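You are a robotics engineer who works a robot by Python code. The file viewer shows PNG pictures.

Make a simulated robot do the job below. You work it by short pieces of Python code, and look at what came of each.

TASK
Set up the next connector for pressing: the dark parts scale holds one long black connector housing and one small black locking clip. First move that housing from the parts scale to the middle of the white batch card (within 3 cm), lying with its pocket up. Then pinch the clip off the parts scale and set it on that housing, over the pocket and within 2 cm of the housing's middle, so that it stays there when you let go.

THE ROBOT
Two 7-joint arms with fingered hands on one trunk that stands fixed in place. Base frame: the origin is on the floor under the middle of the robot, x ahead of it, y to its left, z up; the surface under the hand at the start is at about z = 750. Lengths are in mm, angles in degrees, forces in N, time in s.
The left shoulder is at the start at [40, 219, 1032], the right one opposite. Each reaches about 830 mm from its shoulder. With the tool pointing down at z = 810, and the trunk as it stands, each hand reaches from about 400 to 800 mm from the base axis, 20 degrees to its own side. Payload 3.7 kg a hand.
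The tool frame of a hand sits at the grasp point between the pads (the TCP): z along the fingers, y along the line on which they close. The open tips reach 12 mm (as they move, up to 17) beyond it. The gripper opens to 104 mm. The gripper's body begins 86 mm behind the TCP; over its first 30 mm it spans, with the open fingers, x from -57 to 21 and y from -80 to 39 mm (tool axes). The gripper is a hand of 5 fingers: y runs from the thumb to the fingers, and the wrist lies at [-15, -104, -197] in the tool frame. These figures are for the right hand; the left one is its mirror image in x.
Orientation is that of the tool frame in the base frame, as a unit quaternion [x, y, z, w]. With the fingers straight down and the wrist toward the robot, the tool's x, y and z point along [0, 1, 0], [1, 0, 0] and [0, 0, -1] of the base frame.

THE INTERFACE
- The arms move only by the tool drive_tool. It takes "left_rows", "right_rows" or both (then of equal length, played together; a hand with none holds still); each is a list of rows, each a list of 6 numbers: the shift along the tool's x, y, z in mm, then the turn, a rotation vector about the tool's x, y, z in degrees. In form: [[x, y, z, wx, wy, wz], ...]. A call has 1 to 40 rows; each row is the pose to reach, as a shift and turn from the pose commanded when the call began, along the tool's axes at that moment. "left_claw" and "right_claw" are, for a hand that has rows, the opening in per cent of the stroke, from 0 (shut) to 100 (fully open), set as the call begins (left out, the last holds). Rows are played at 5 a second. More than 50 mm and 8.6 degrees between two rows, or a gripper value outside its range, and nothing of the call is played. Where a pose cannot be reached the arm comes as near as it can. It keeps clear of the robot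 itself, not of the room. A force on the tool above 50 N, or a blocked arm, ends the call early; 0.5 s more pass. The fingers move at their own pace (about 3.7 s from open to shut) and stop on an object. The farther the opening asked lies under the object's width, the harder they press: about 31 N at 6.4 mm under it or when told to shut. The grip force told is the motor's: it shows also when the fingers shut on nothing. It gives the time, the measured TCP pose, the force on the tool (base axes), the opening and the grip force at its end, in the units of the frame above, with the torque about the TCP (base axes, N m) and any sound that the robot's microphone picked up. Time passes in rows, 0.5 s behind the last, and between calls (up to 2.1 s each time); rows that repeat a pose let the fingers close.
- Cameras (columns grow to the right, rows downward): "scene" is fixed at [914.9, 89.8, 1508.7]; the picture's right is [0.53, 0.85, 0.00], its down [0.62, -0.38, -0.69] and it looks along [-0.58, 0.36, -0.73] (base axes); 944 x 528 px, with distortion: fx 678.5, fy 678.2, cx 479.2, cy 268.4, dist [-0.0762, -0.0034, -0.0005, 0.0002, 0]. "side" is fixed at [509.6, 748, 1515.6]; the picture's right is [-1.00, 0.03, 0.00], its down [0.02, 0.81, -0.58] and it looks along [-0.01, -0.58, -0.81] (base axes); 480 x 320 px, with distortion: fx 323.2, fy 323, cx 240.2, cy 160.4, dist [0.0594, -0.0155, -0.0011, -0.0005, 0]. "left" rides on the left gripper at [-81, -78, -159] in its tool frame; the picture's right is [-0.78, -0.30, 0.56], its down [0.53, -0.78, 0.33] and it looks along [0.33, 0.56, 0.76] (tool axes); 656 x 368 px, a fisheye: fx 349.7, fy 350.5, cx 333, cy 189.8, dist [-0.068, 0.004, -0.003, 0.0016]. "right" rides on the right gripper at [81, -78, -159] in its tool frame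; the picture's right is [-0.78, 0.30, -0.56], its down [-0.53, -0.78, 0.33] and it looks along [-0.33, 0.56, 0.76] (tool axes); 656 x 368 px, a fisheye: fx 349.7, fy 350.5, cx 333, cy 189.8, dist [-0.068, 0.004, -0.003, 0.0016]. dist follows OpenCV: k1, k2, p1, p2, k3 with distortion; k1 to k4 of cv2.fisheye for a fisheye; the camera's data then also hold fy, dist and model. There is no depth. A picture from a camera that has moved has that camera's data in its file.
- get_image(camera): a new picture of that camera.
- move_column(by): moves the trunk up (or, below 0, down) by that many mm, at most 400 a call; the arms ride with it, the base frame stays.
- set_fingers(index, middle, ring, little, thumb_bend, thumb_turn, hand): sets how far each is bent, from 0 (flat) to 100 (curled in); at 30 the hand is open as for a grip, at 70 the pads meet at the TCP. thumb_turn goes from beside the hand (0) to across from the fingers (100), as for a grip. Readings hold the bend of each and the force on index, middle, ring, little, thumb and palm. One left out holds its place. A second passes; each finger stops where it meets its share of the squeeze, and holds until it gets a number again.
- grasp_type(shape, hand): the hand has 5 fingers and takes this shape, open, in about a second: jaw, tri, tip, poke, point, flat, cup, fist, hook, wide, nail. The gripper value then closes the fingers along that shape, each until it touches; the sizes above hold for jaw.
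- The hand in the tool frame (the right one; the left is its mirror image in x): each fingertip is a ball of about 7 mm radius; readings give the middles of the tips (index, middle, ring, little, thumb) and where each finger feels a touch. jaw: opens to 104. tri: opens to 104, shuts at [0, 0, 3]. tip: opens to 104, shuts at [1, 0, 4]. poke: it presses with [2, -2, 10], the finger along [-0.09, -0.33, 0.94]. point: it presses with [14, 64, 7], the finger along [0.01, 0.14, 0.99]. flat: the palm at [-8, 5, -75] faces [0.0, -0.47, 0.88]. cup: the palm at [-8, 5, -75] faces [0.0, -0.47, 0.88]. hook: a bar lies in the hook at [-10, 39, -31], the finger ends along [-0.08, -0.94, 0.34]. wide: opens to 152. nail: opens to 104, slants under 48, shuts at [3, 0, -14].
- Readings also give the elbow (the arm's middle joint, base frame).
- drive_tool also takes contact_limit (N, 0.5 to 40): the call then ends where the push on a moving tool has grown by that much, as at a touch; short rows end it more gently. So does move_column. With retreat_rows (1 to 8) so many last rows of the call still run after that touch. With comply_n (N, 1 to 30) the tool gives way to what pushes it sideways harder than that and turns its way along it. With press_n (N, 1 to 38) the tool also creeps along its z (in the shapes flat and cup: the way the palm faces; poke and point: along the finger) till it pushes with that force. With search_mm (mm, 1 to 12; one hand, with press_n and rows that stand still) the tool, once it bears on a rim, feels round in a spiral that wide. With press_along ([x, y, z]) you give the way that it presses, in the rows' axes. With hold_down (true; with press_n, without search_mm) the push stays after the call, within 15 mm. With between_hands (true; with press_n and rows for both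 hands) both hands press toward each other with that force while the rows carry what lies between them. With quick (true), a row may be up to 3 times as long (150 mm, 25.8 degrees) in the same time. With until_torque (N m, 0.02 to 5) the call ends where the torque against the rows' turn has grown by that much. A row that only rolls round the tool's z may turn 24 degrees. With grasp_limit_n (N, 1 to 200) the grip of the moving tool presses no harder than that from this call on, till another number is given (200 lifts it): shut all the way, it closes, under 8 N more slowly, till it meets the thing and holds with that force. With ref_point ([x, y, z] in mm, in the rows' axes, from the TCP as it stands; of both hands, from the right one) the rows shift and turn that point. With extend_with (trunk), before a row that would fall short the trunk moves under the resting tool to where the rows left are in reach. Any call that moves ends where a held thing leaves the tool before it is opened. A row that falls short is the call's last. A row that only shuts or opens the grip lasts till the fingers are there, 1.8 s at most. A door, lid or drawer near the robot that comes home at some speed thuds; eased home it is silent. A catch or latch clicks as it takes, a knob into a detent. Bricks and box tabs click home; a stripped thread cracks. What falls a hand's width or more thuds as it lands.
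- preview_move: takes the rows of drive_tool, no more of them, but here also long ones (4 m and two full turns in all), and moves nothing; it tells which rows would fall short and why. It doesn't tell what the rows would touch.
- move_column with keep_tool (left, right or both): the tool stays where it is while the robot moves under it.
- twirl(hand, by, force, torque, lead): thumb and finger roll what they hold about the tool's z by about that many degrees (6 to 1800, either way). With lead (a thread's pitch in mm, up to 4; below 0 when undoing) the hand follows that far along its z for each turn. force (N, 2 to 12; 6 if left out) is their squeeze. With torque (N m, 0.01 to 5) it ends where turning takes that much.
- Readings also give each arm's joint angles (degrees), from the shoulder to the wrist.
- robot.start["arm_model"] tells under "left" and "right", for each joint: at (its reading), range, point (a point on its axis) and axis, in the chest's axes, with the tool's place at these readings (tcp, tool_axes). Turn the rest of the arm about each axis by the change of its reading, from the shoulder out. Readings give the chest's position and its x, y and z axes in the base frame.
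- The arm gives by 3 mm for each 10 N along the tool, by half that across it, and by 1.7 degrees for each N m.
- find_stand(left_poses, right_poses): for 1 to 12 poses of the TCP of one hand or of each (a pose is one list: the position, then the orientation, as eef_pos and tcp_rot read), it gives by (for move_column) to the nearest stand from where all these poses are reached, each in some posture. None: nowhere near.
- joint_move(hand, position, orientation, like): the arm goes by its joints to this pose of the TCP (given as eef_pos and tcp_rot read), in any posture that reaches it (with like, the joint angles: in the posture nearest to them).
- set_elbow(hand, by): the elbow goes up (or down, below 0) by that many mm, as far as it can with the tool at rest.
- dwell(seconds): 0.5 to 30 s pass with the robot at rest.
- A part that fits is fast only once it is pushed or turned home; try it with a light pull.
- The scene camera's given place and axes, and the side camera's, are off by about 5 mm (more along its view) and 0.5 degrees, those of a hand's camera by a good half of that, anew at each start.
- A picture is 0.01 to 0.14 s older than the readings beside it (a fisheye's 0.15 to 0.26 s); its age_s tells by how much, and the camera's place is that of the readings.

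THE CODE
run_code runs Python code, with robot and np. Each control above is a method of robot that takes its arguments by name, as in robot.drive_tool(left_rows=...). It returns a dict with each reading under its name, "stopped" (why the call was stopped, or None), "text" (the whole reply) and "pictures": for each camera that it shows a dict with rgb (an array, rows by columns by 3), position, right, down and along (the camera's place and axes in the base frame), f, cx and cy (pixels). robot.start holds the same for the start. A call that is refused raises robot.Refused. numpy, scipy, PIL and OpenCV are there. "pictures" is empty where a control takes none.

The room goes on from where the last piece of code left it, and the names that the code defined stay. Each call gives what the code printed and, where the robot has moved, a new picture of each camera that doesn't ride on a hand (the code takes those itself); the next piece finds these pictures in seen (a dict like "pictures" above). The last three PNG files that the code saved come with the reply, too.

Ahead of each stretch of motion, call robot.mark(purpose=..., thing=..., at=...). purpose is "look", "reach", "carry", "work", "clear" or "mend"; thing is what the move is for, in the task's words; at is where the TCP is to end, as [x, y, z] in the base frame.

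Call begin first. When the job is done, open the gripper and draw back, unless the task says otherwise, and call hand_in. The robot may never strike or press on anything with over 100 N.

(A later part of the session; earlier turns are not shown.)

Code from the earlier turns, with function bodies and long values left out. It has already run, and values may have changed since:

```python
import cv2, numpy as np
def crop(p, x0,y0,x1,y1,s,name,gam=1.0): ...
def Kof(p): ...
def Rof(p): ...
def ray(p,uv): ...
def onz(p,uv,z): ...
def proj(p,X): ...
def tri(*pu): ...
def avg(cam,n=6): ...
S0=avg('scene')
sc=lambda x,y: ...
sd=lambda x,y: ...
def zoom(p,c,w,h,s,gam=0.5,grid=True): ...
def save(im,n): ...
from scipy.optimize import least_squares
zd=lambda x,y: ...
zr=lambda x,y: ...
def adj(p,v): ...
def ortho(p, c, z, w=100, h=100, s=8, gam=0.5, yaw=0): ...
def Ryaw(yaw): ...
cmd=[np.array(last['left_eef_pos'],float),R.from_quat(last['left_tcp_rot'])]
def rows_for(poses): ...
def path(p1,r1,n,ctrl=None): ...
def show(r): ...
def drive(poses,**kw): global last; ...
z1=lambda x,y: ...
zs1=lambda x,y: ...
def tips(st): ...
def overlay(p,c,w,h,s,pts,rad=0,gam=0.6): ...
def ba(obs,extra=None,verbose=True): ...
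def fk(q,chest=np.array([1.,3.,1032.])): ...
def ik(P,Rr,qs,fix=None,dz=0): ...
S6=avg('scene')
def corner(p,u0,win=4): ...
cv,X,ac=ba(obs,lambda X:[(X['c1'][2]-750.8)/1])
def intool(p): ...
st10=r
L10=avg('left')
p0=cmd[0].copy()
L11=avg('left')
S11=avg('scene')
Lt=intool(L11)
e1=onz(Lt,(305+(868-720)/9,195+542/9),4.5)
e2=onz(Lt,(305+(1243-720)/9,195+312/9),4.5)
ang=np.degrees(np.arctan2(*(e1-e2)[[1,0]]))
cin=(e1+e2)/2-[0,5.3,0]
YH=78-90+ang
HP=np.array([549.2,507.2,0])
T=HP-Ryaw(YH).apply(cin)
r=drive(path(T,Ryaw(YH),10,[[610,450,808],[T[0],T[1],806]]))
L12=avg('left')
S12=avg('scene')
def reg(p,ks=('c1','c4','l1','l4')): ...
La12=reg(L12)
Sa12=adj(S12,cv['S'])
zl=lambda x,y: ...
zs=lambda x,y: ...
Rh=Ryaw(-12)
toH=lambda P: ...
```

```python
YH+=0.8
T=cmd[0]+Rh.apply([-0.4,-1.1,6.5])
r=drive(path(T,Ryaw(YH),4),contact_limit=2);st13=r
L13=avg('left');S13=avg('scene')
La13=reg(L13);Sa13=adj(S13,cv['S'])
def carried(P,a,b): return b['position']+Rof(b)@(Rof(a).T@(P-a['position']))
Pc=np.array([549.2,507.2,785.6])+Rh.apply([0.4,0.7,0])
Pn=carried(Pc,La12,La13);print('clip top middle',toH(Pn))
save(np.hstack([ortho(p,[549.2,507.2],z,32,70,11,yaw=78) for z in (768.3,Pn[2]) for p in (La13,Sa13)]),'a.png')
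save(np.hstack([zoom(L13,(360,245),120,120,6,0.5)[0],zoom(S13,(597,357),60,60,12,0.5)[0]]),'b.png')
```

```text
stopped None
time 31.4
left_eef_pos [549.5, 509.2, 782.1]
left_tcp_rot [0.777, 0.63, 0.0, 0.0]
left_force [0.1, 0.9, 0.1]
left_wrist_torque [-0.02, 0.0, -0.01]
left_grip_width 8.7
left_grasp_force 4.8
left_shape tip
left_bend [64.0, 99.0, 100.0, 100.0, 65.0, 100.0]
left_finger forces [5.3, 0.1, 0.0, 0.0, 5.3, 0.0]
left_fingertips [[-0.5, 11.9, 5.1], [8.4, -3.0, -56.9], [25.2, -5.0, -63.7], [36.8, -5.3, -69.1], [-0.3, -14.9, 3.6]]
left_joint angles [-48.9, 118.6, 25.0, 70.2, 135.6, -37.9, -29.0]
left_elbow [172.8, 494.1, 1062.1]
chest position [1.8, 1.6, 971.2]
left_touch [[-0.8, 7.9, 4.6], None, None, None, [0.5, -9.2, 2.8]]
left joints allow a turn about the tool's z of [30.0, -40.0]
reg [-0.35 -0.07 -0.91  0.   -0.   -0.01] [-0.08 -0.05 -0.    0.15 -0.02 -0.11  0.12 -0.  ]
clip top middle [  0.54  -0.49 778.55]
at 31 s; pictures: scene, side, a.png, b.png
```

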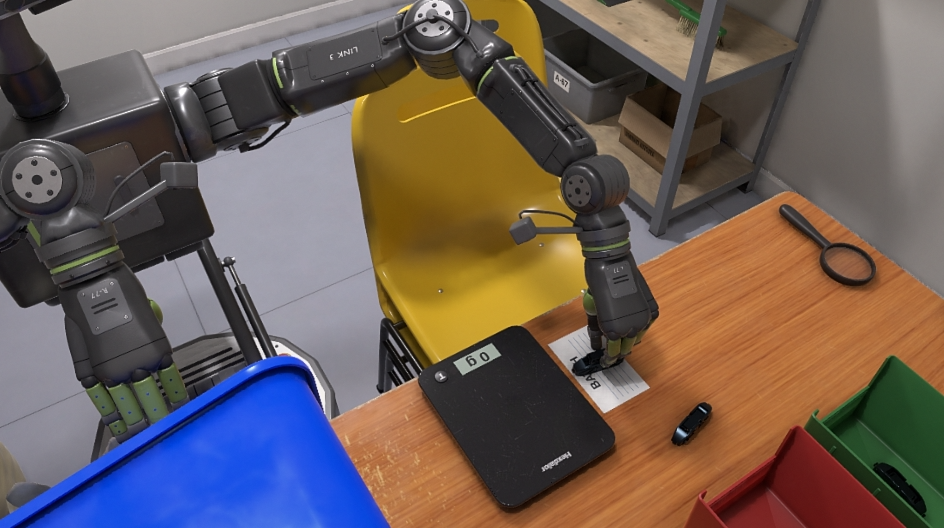

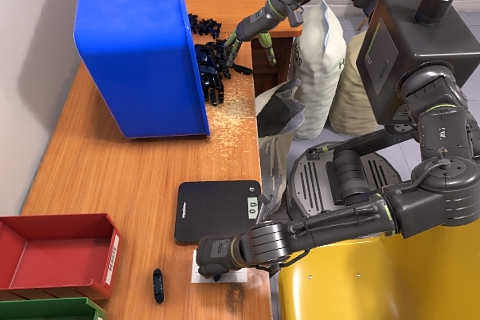

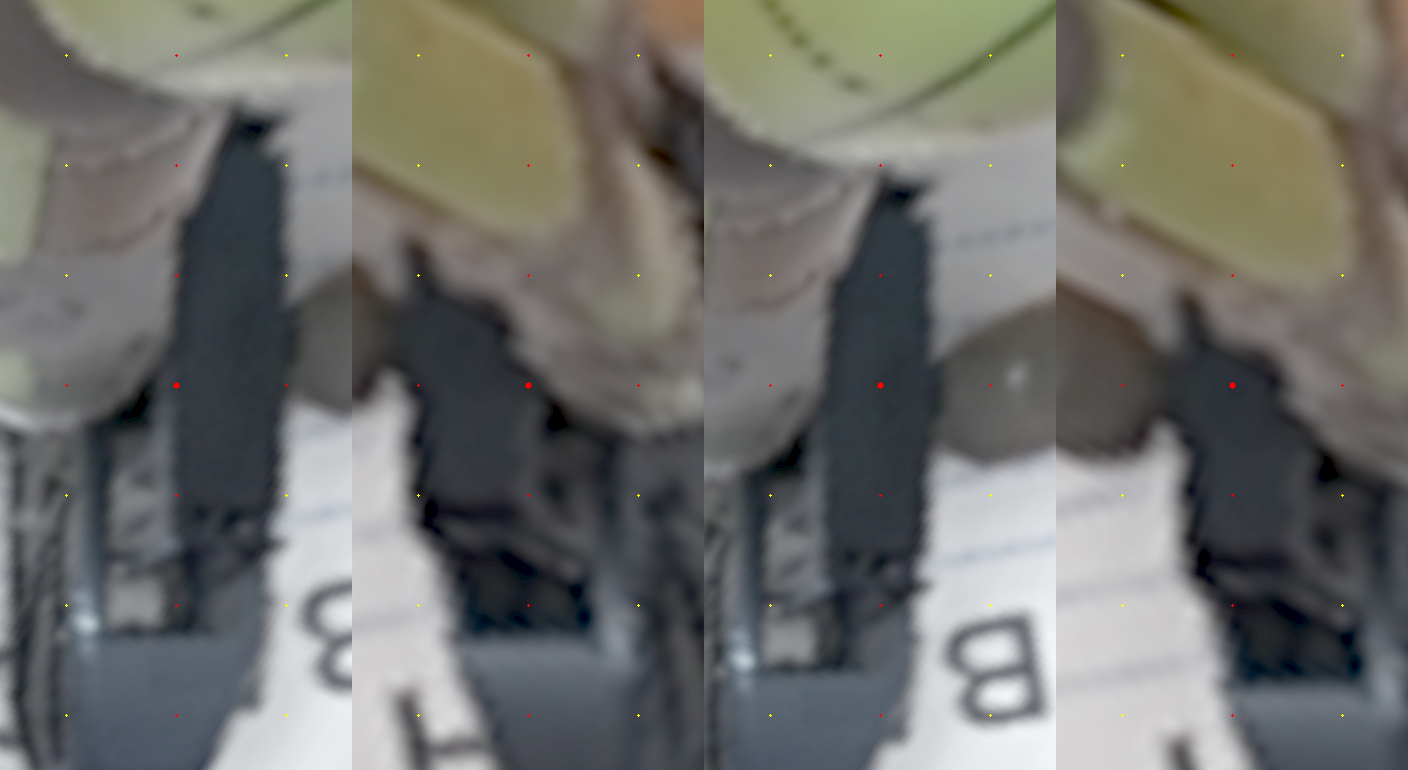

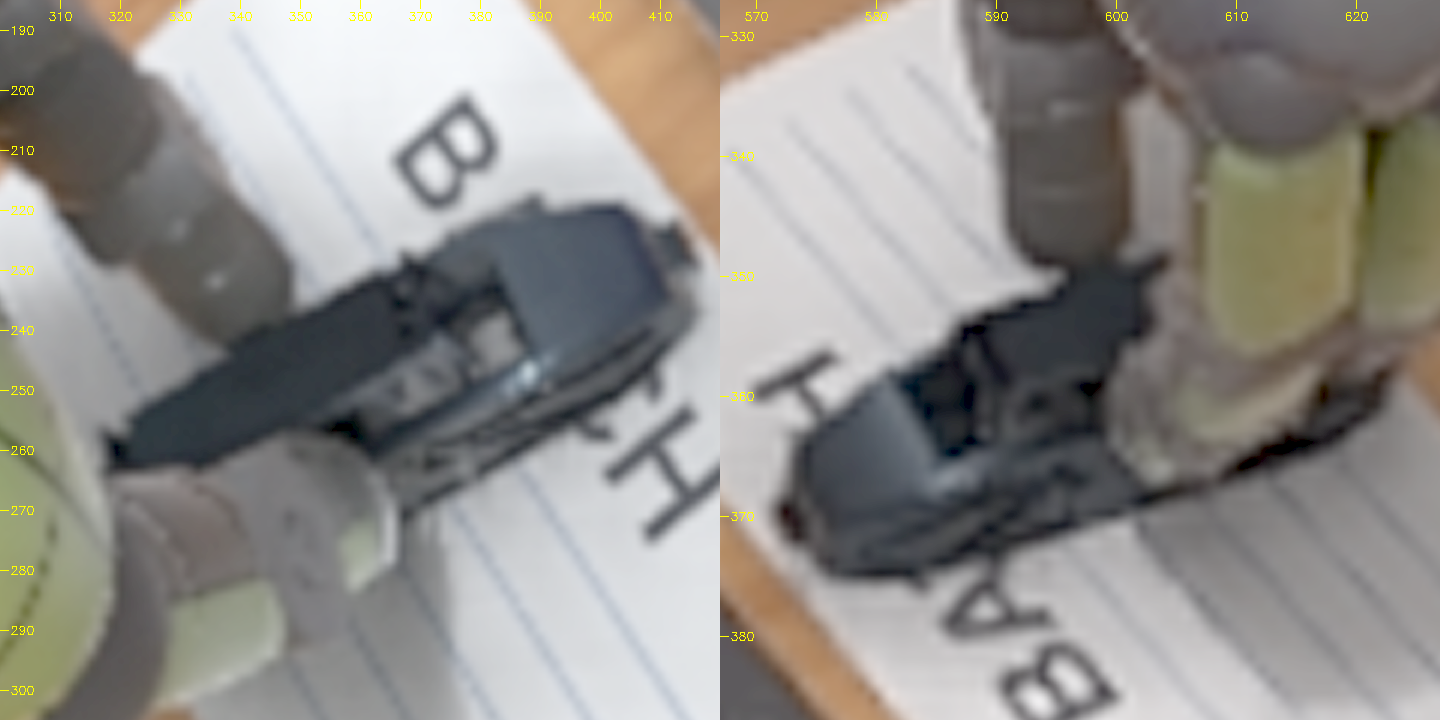

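```python
p0=cmd[0].copy()
r=drive([(p0+Rh.apply([-min(0.3,d*0.2),0,d]),cmd[1]) for d in np.arange(0.7,9.2,0.7)],contact_limit=1.2);st14=r
print(r['text'][:300])
L14=avg('left');S14=avg('scene')
La14=reg(L14);Sa14=adj(S14,cv['S'])
Pn=carried(Pc,La12,La14);print('clip top middle',toH(Pn))
save(np.hstack([ortho(p,[549.2,507.2],z,32,70,11,yaw=78) for z in (768.3,Pn[2]) for p in (La14,Sa14)]),'a.png')
save(np.hstack([zoom(L14,(360,245),120,120,6,0.5)[0],zoom(S14,(597,357),60,60,12,0.5)[0]]),'b.png')
```

```text
stopped stopped in row 11 (left hand): the force on the tool changed by as much as was asked; the commanded pose now lies on the row's line, as far along as the tool got
time 34.1
left_eef_pos [550.5, 507.2, 776.8]
left_tcp_rot [0.777, 0.63, 0.0, -0.002]
left_force [-0.5, -0.8, 1.3]
left_wrist_torque [-0.03, 0.0, 0.0]
left_grip_width 8.5
left_grasp_force 5.0
left_shape tip
left_bend [64.0, 99.0, 100.0, 100.0, 66.0, 100.0]
left_finger forces [5.4, 0.0, 0.0, 0.1, 5.5, 0.0]
left_fingertips [[-0.5, 11.9, 5.1], [8.4, -3.0, -56.9], [25.2, -5.0, -63.7], [36.8, -5.3, -69.1], [-0.3, -14.9, 3.6]]
left_joint angles [-49.6, 118.6, 25.2, 70.4, 135.5, -37.2, -29.0]
left_elbow [172.6, 491.0, 1061.3]
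chest position [1.7, 1.5, 971.2]
left_touch [[-1.4, 7.9, 5.0], None, None, None, [-0.3, -8.6, 4.4]]
left joints allow a turn about the tool's z of [30.0, -40.0]
stopped in row 11 (left hand) the force on the tool changed by as much as was asked; the commanded pose now lies on the row's line, as far along as the tool got
time: 34.1
left_eef_pos: [550.5, 507.2, 776.8]
left_tcp_rot: [0.777, 0.63, 0.0, -0.002]
left_force: [-0.5, -0.8, 1.3]
left_wrist_torque: [-0.03, 0.0, 0.0]
left_grip_width: 8.5
left_grasp_force: 5.0
left_shape: tip
left_bend: [64.0, 99.0, 100.0, 100.0, 66.0, 100.0]
left_finger forces: [5.4, 0.0, 0.0,
reg [-0.15  0.89 -1.44  0.03  0.    0.09] [-0.18 -0.27  0.15  0.11 -0.06  0.18  0.12 -0.01]
clip top middle [ -0.67   0.2  773.54]
at 34 s; pictures: scene, side, a.png, b.png
```

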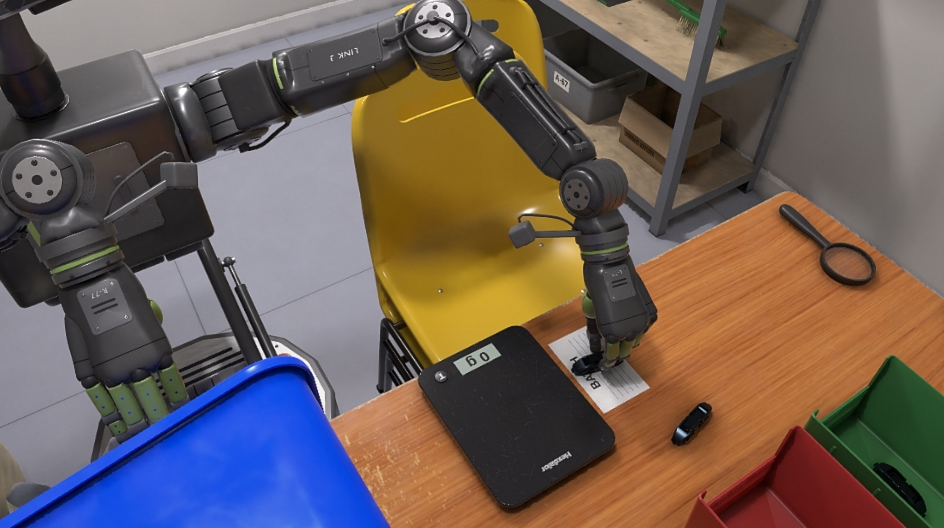

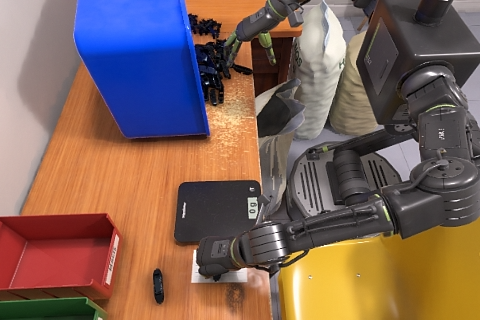

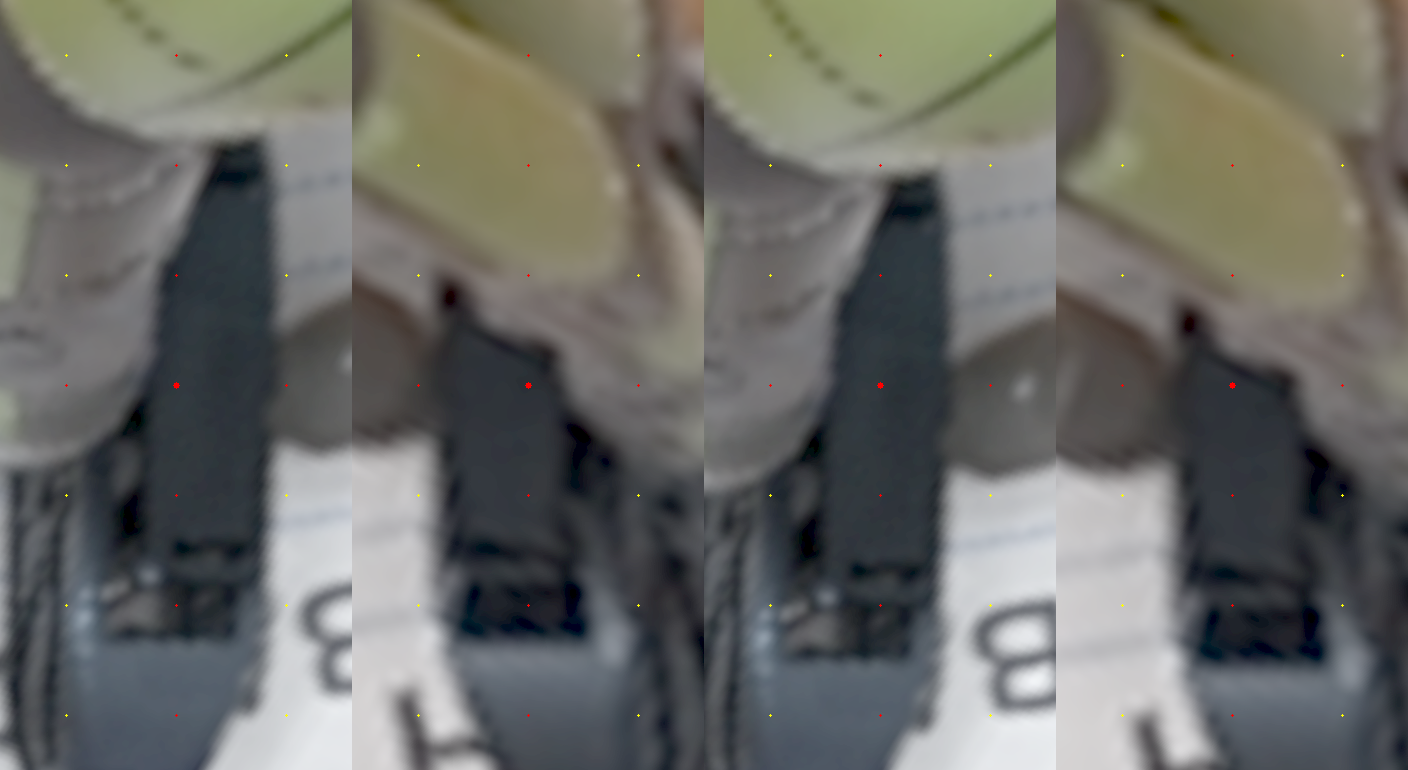

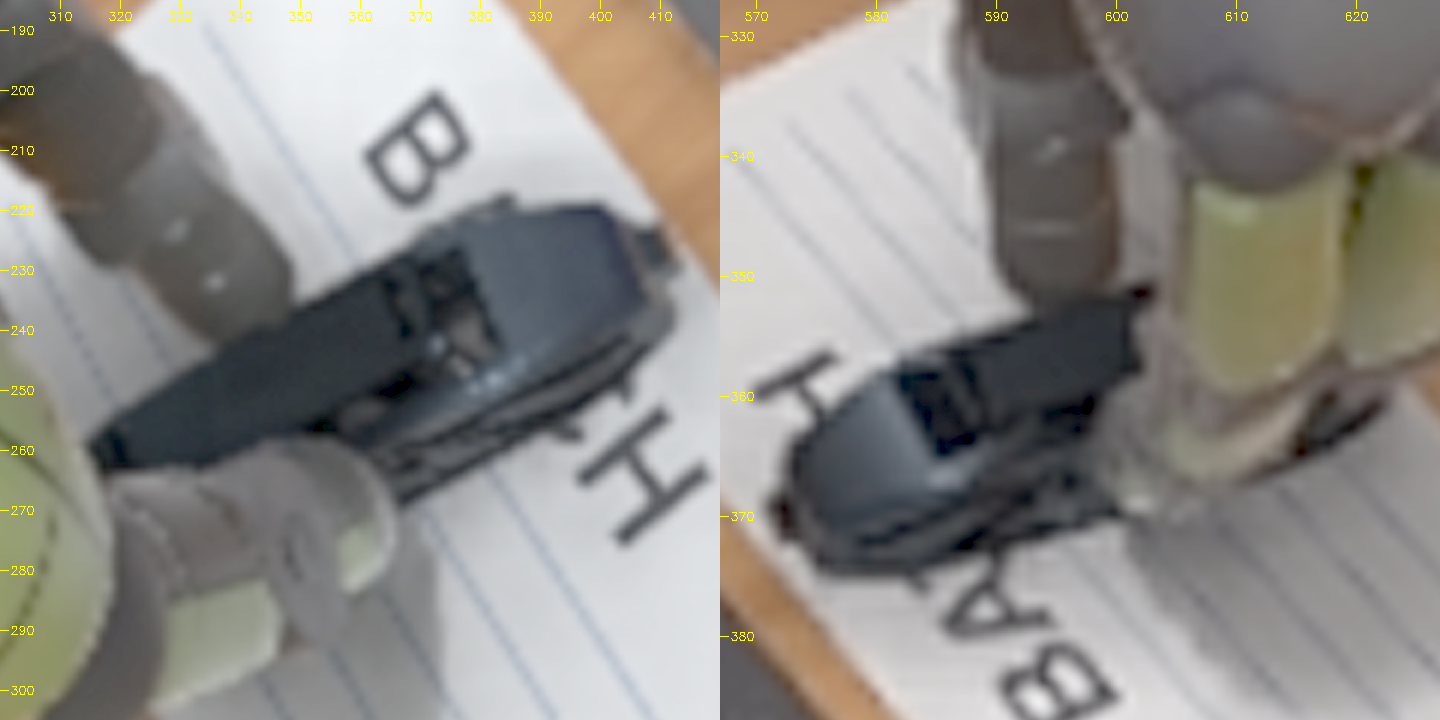

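```python
robot.mark(purpose='clear',thing='locking clip',at=[500,520,920])
r=drive([(cmd[0],cmd[1])]*3,left_claw=27);st15=r
L15=avg('left');S15=avg('scene')
save(np.hstack([zoom(L15,(360,245),120,120,6,0.5)[0],zoom(S15,(597,357),60,60,12,0.5)[0]]),'b.png')
```

```text
stopped None
time 35.8
left_eef_pos [550.6, 507.3, 776.7]
left_tcp_rot [0.777, 0.63, 0.0, -0.001]
left_force [-0.2, 0.4, 0.9]
left_wrist_torque [-0.01, -0.01, 0.01]
left_grip_width 28.1
left_grasp_force 0.0
left_shape tip
left_bend [58.0, 94.0, 95.0, 97.0, 60.0, 100.0]
left_finger forces [0.1, 0.0, 0.0, 0.0, 0.0, 0.0]
left_fingertips [[0.0, 20.3, 3.7], [9.3, -4.1, -48.8], [25.2, -6.7, -54.5], [36.9, -7.1, -62.8], [0.5, -21.7, 3.4]]
left_joint angles [-49.6, 118.6, 25.1, 70.5, 135.5, -37.2, -29.0]
left_elbow [172.6, 491.0, 1061.3]
chest position [1.8, 1.6, 971.2]
left_mean force [0.1, 0.03, 0.43]
right_mean force [0.05, 0.01, 0.0]
left joints allow a turn about the tool's z of [30.0, -40.0]
at 36 s; pictures: scene, side, b.png
```

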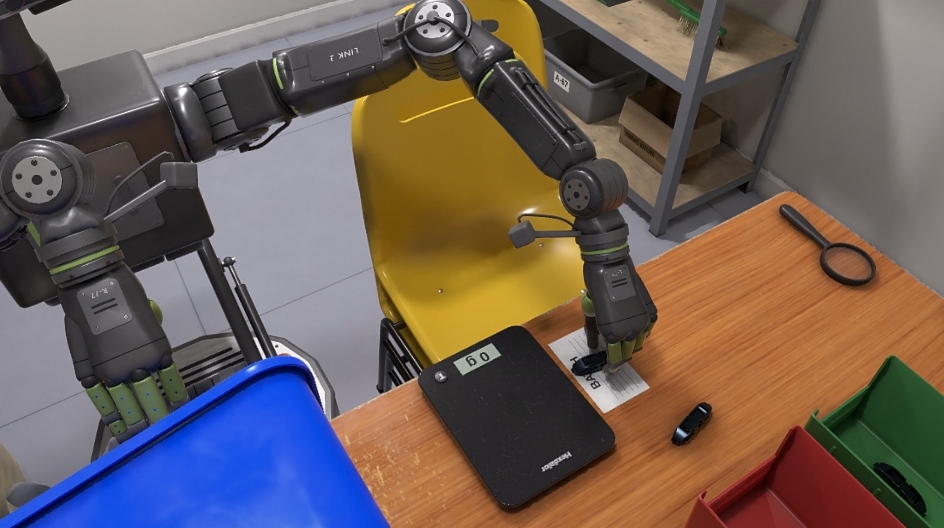

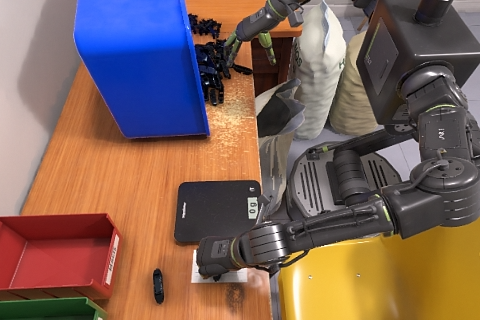

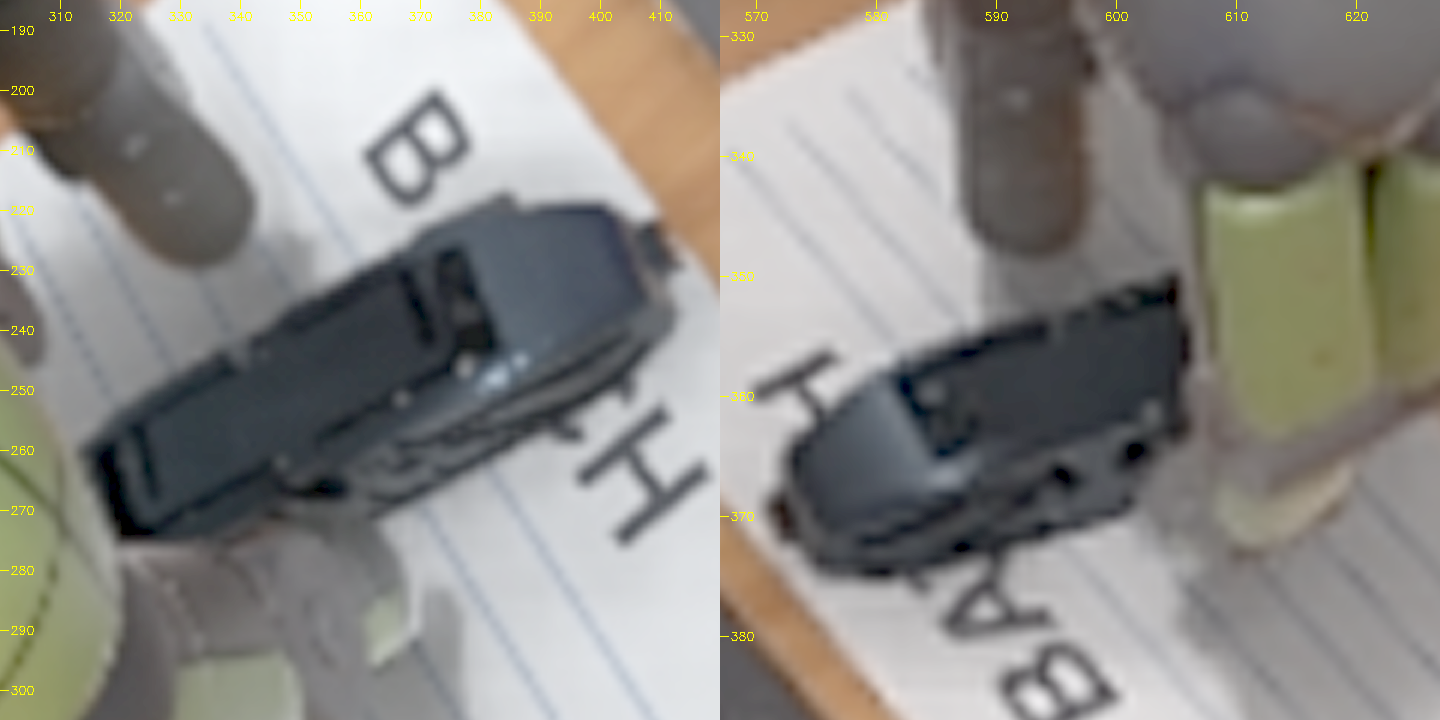

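```python
p0=cmd[0].copy()
ps=path([500,520,920],cmd[1],10,[p0+[0,0,70],p0+[0,0,120]])
t=robot.preview_move(left_rows=rows_for(ps))['text'];print(t)
if t.startswith('every'):
    r=drive(ps,left_claw=100)
    L16=avg('left');S16=avg('scene');D16=avg('side')
    C=np.mean([X[k] for k in('c1','c2','c3','c4')],0);print('card middle',C)
    save(np.hstack([ortho(p,C,768.5,46,100,9,yaw=78) for p in (adj(S16,cv['S']),adj(L16,cv['L']),adj(D16,cv['D']))]),'a.png')
    save(zoom(S16,(630,385),190,140,7,0.55)[0],'b.png')
    save(np.clip(np.abs(S16['rgb'].astype(int)-S0['rgb'])*3,0,255).astype(np.uint8),'c.png')
```

```text
every row is in reach
left fingertips at the last pose, as now bent (base frame): [[520.0, 517.0, 916.0], [497.0, 530.0, 969.0], [497.0, 547.0, 975.0], [500.0, 559.0, 983.0], [477.0, 525.0, 917.0]]
stopped None
time 38.2
left_eef_pos [499.3, 520.6, 920.9]
left_tcp_rot [0.777, 0.63, 0.0, 0.0]
left_force [0.8, -0.9, 0.1]
left_wrist_torque [0.01, -0.02, 0.02]
left_grip_width 101.6
left_grasp_force 0.2
left_shape tip
left_bend [31.0, 93.0, 95.0, 96.0, 33.0, 97.0]
left_finger forces [0.1, 0.0, 0.0, 0.0, 0.0, 0.0]
left_fingertips [[0.2, 56.5, 3.0], [9.2, -2.8, -46.8], [25.2, -6.7, -54.5], [36.3, -8.1, -62.1], [0.6, -58.1, 2.8]]
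left_joint angles [-21.2, 116.5, 17.9, 73.4, 128.3, -57.3, -22.8]
left_elbow [110.9, 498.9, 1100.4]
chest position [1.0, 1.9, 970.9]
left joints allow a turn about the tool's z of [50.0, -150.0]
card middle [549.39 507.44 749.88]
at 38 s; pictures: scene, side, a.png, b.png, c.png
```

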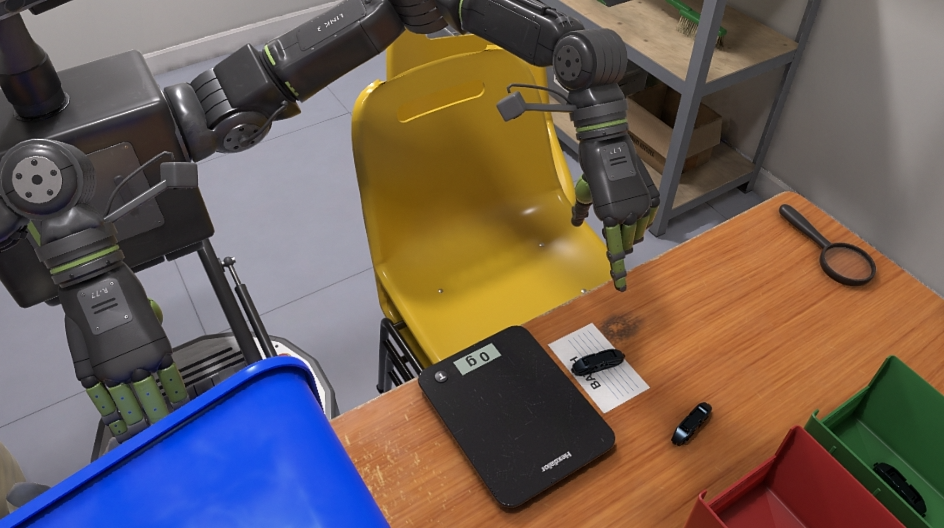

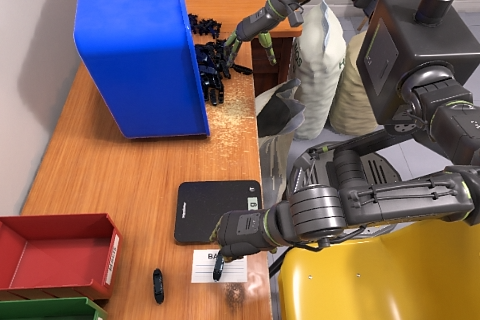

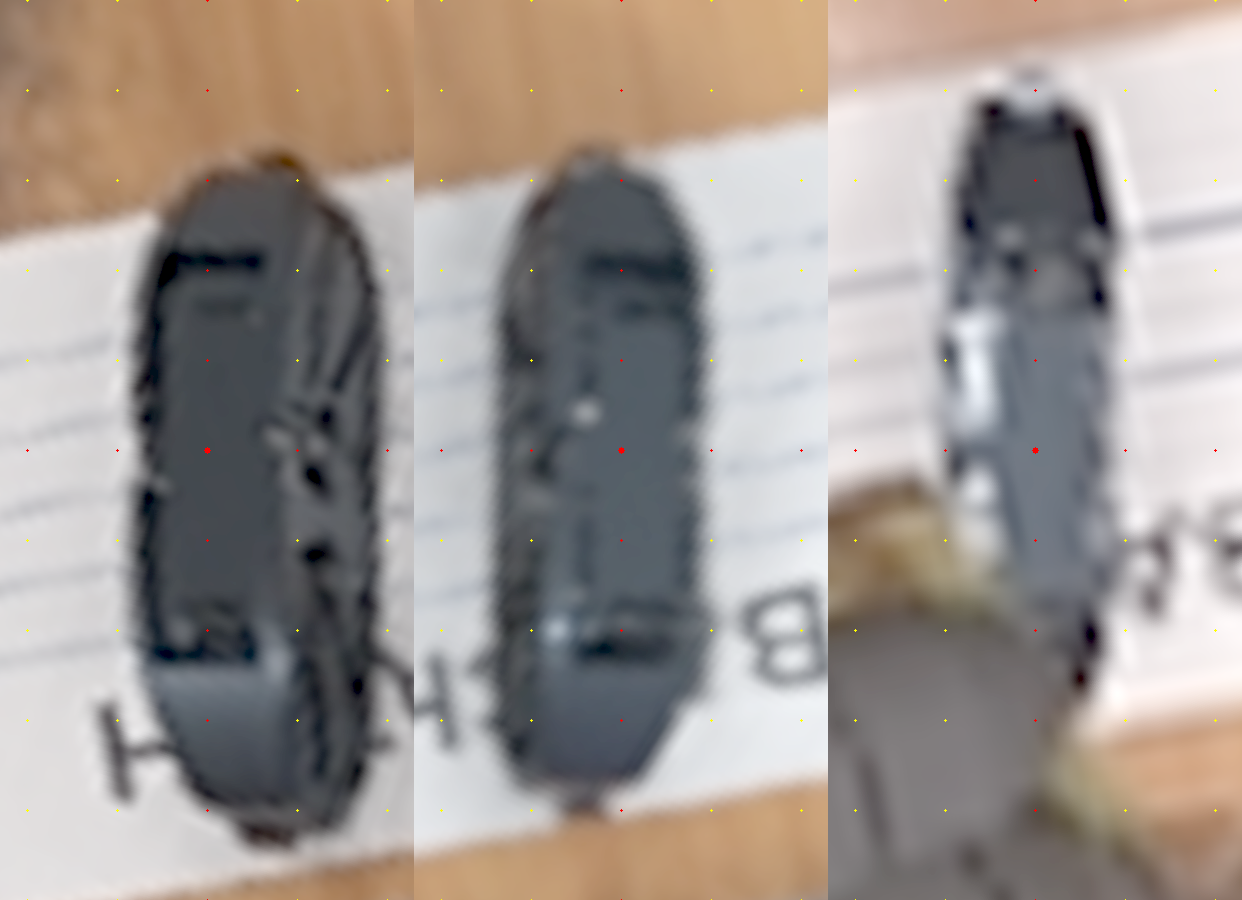

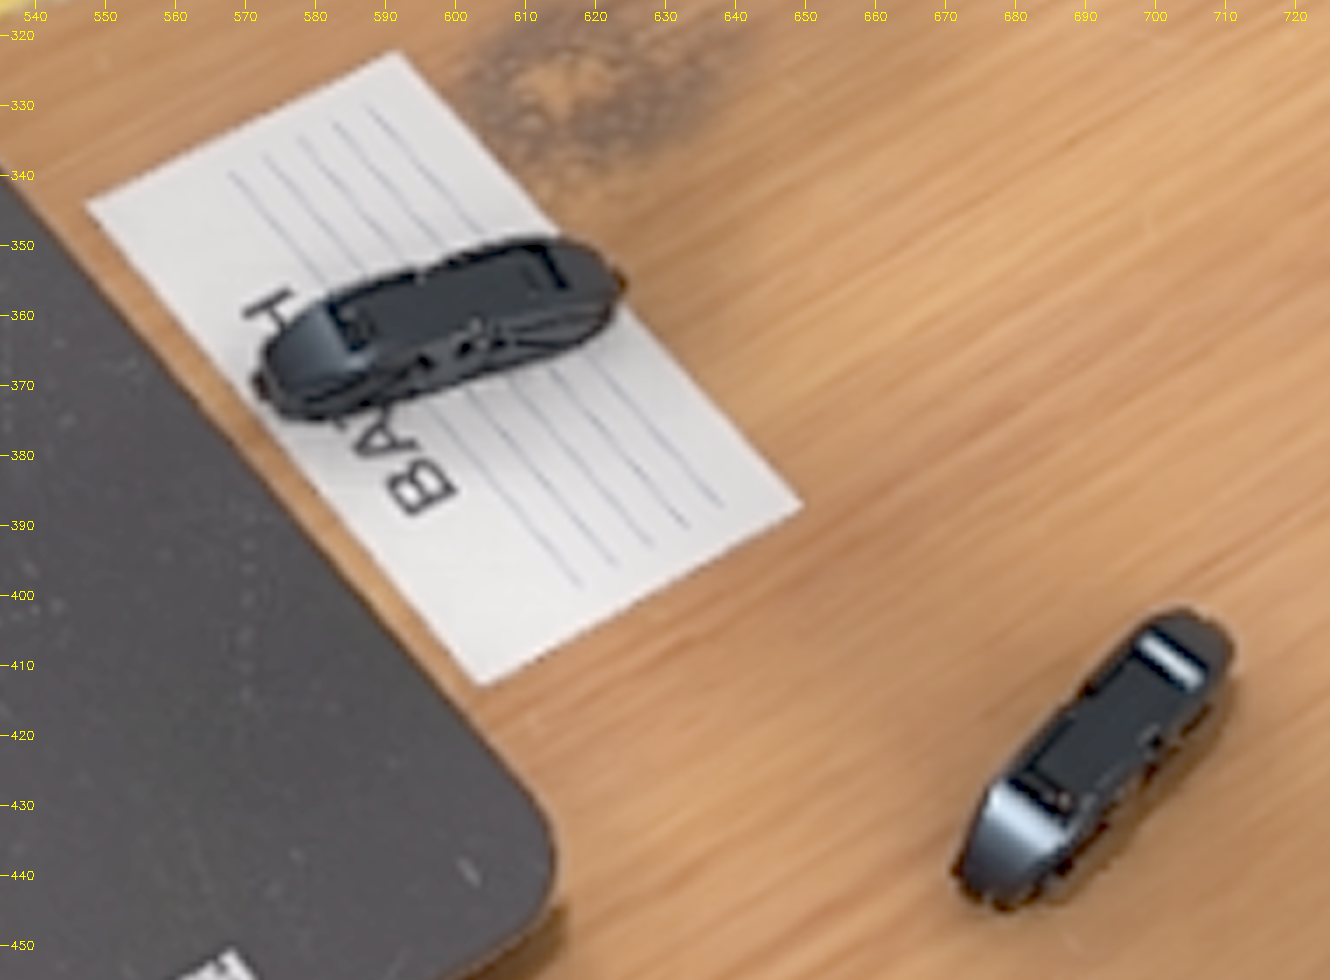

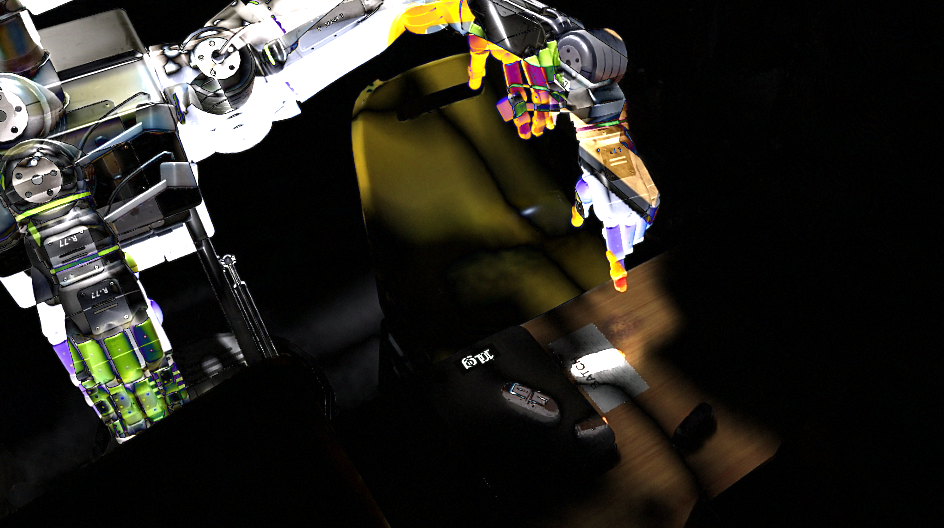

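Request:
hand_in()

```text
Handed in.
```

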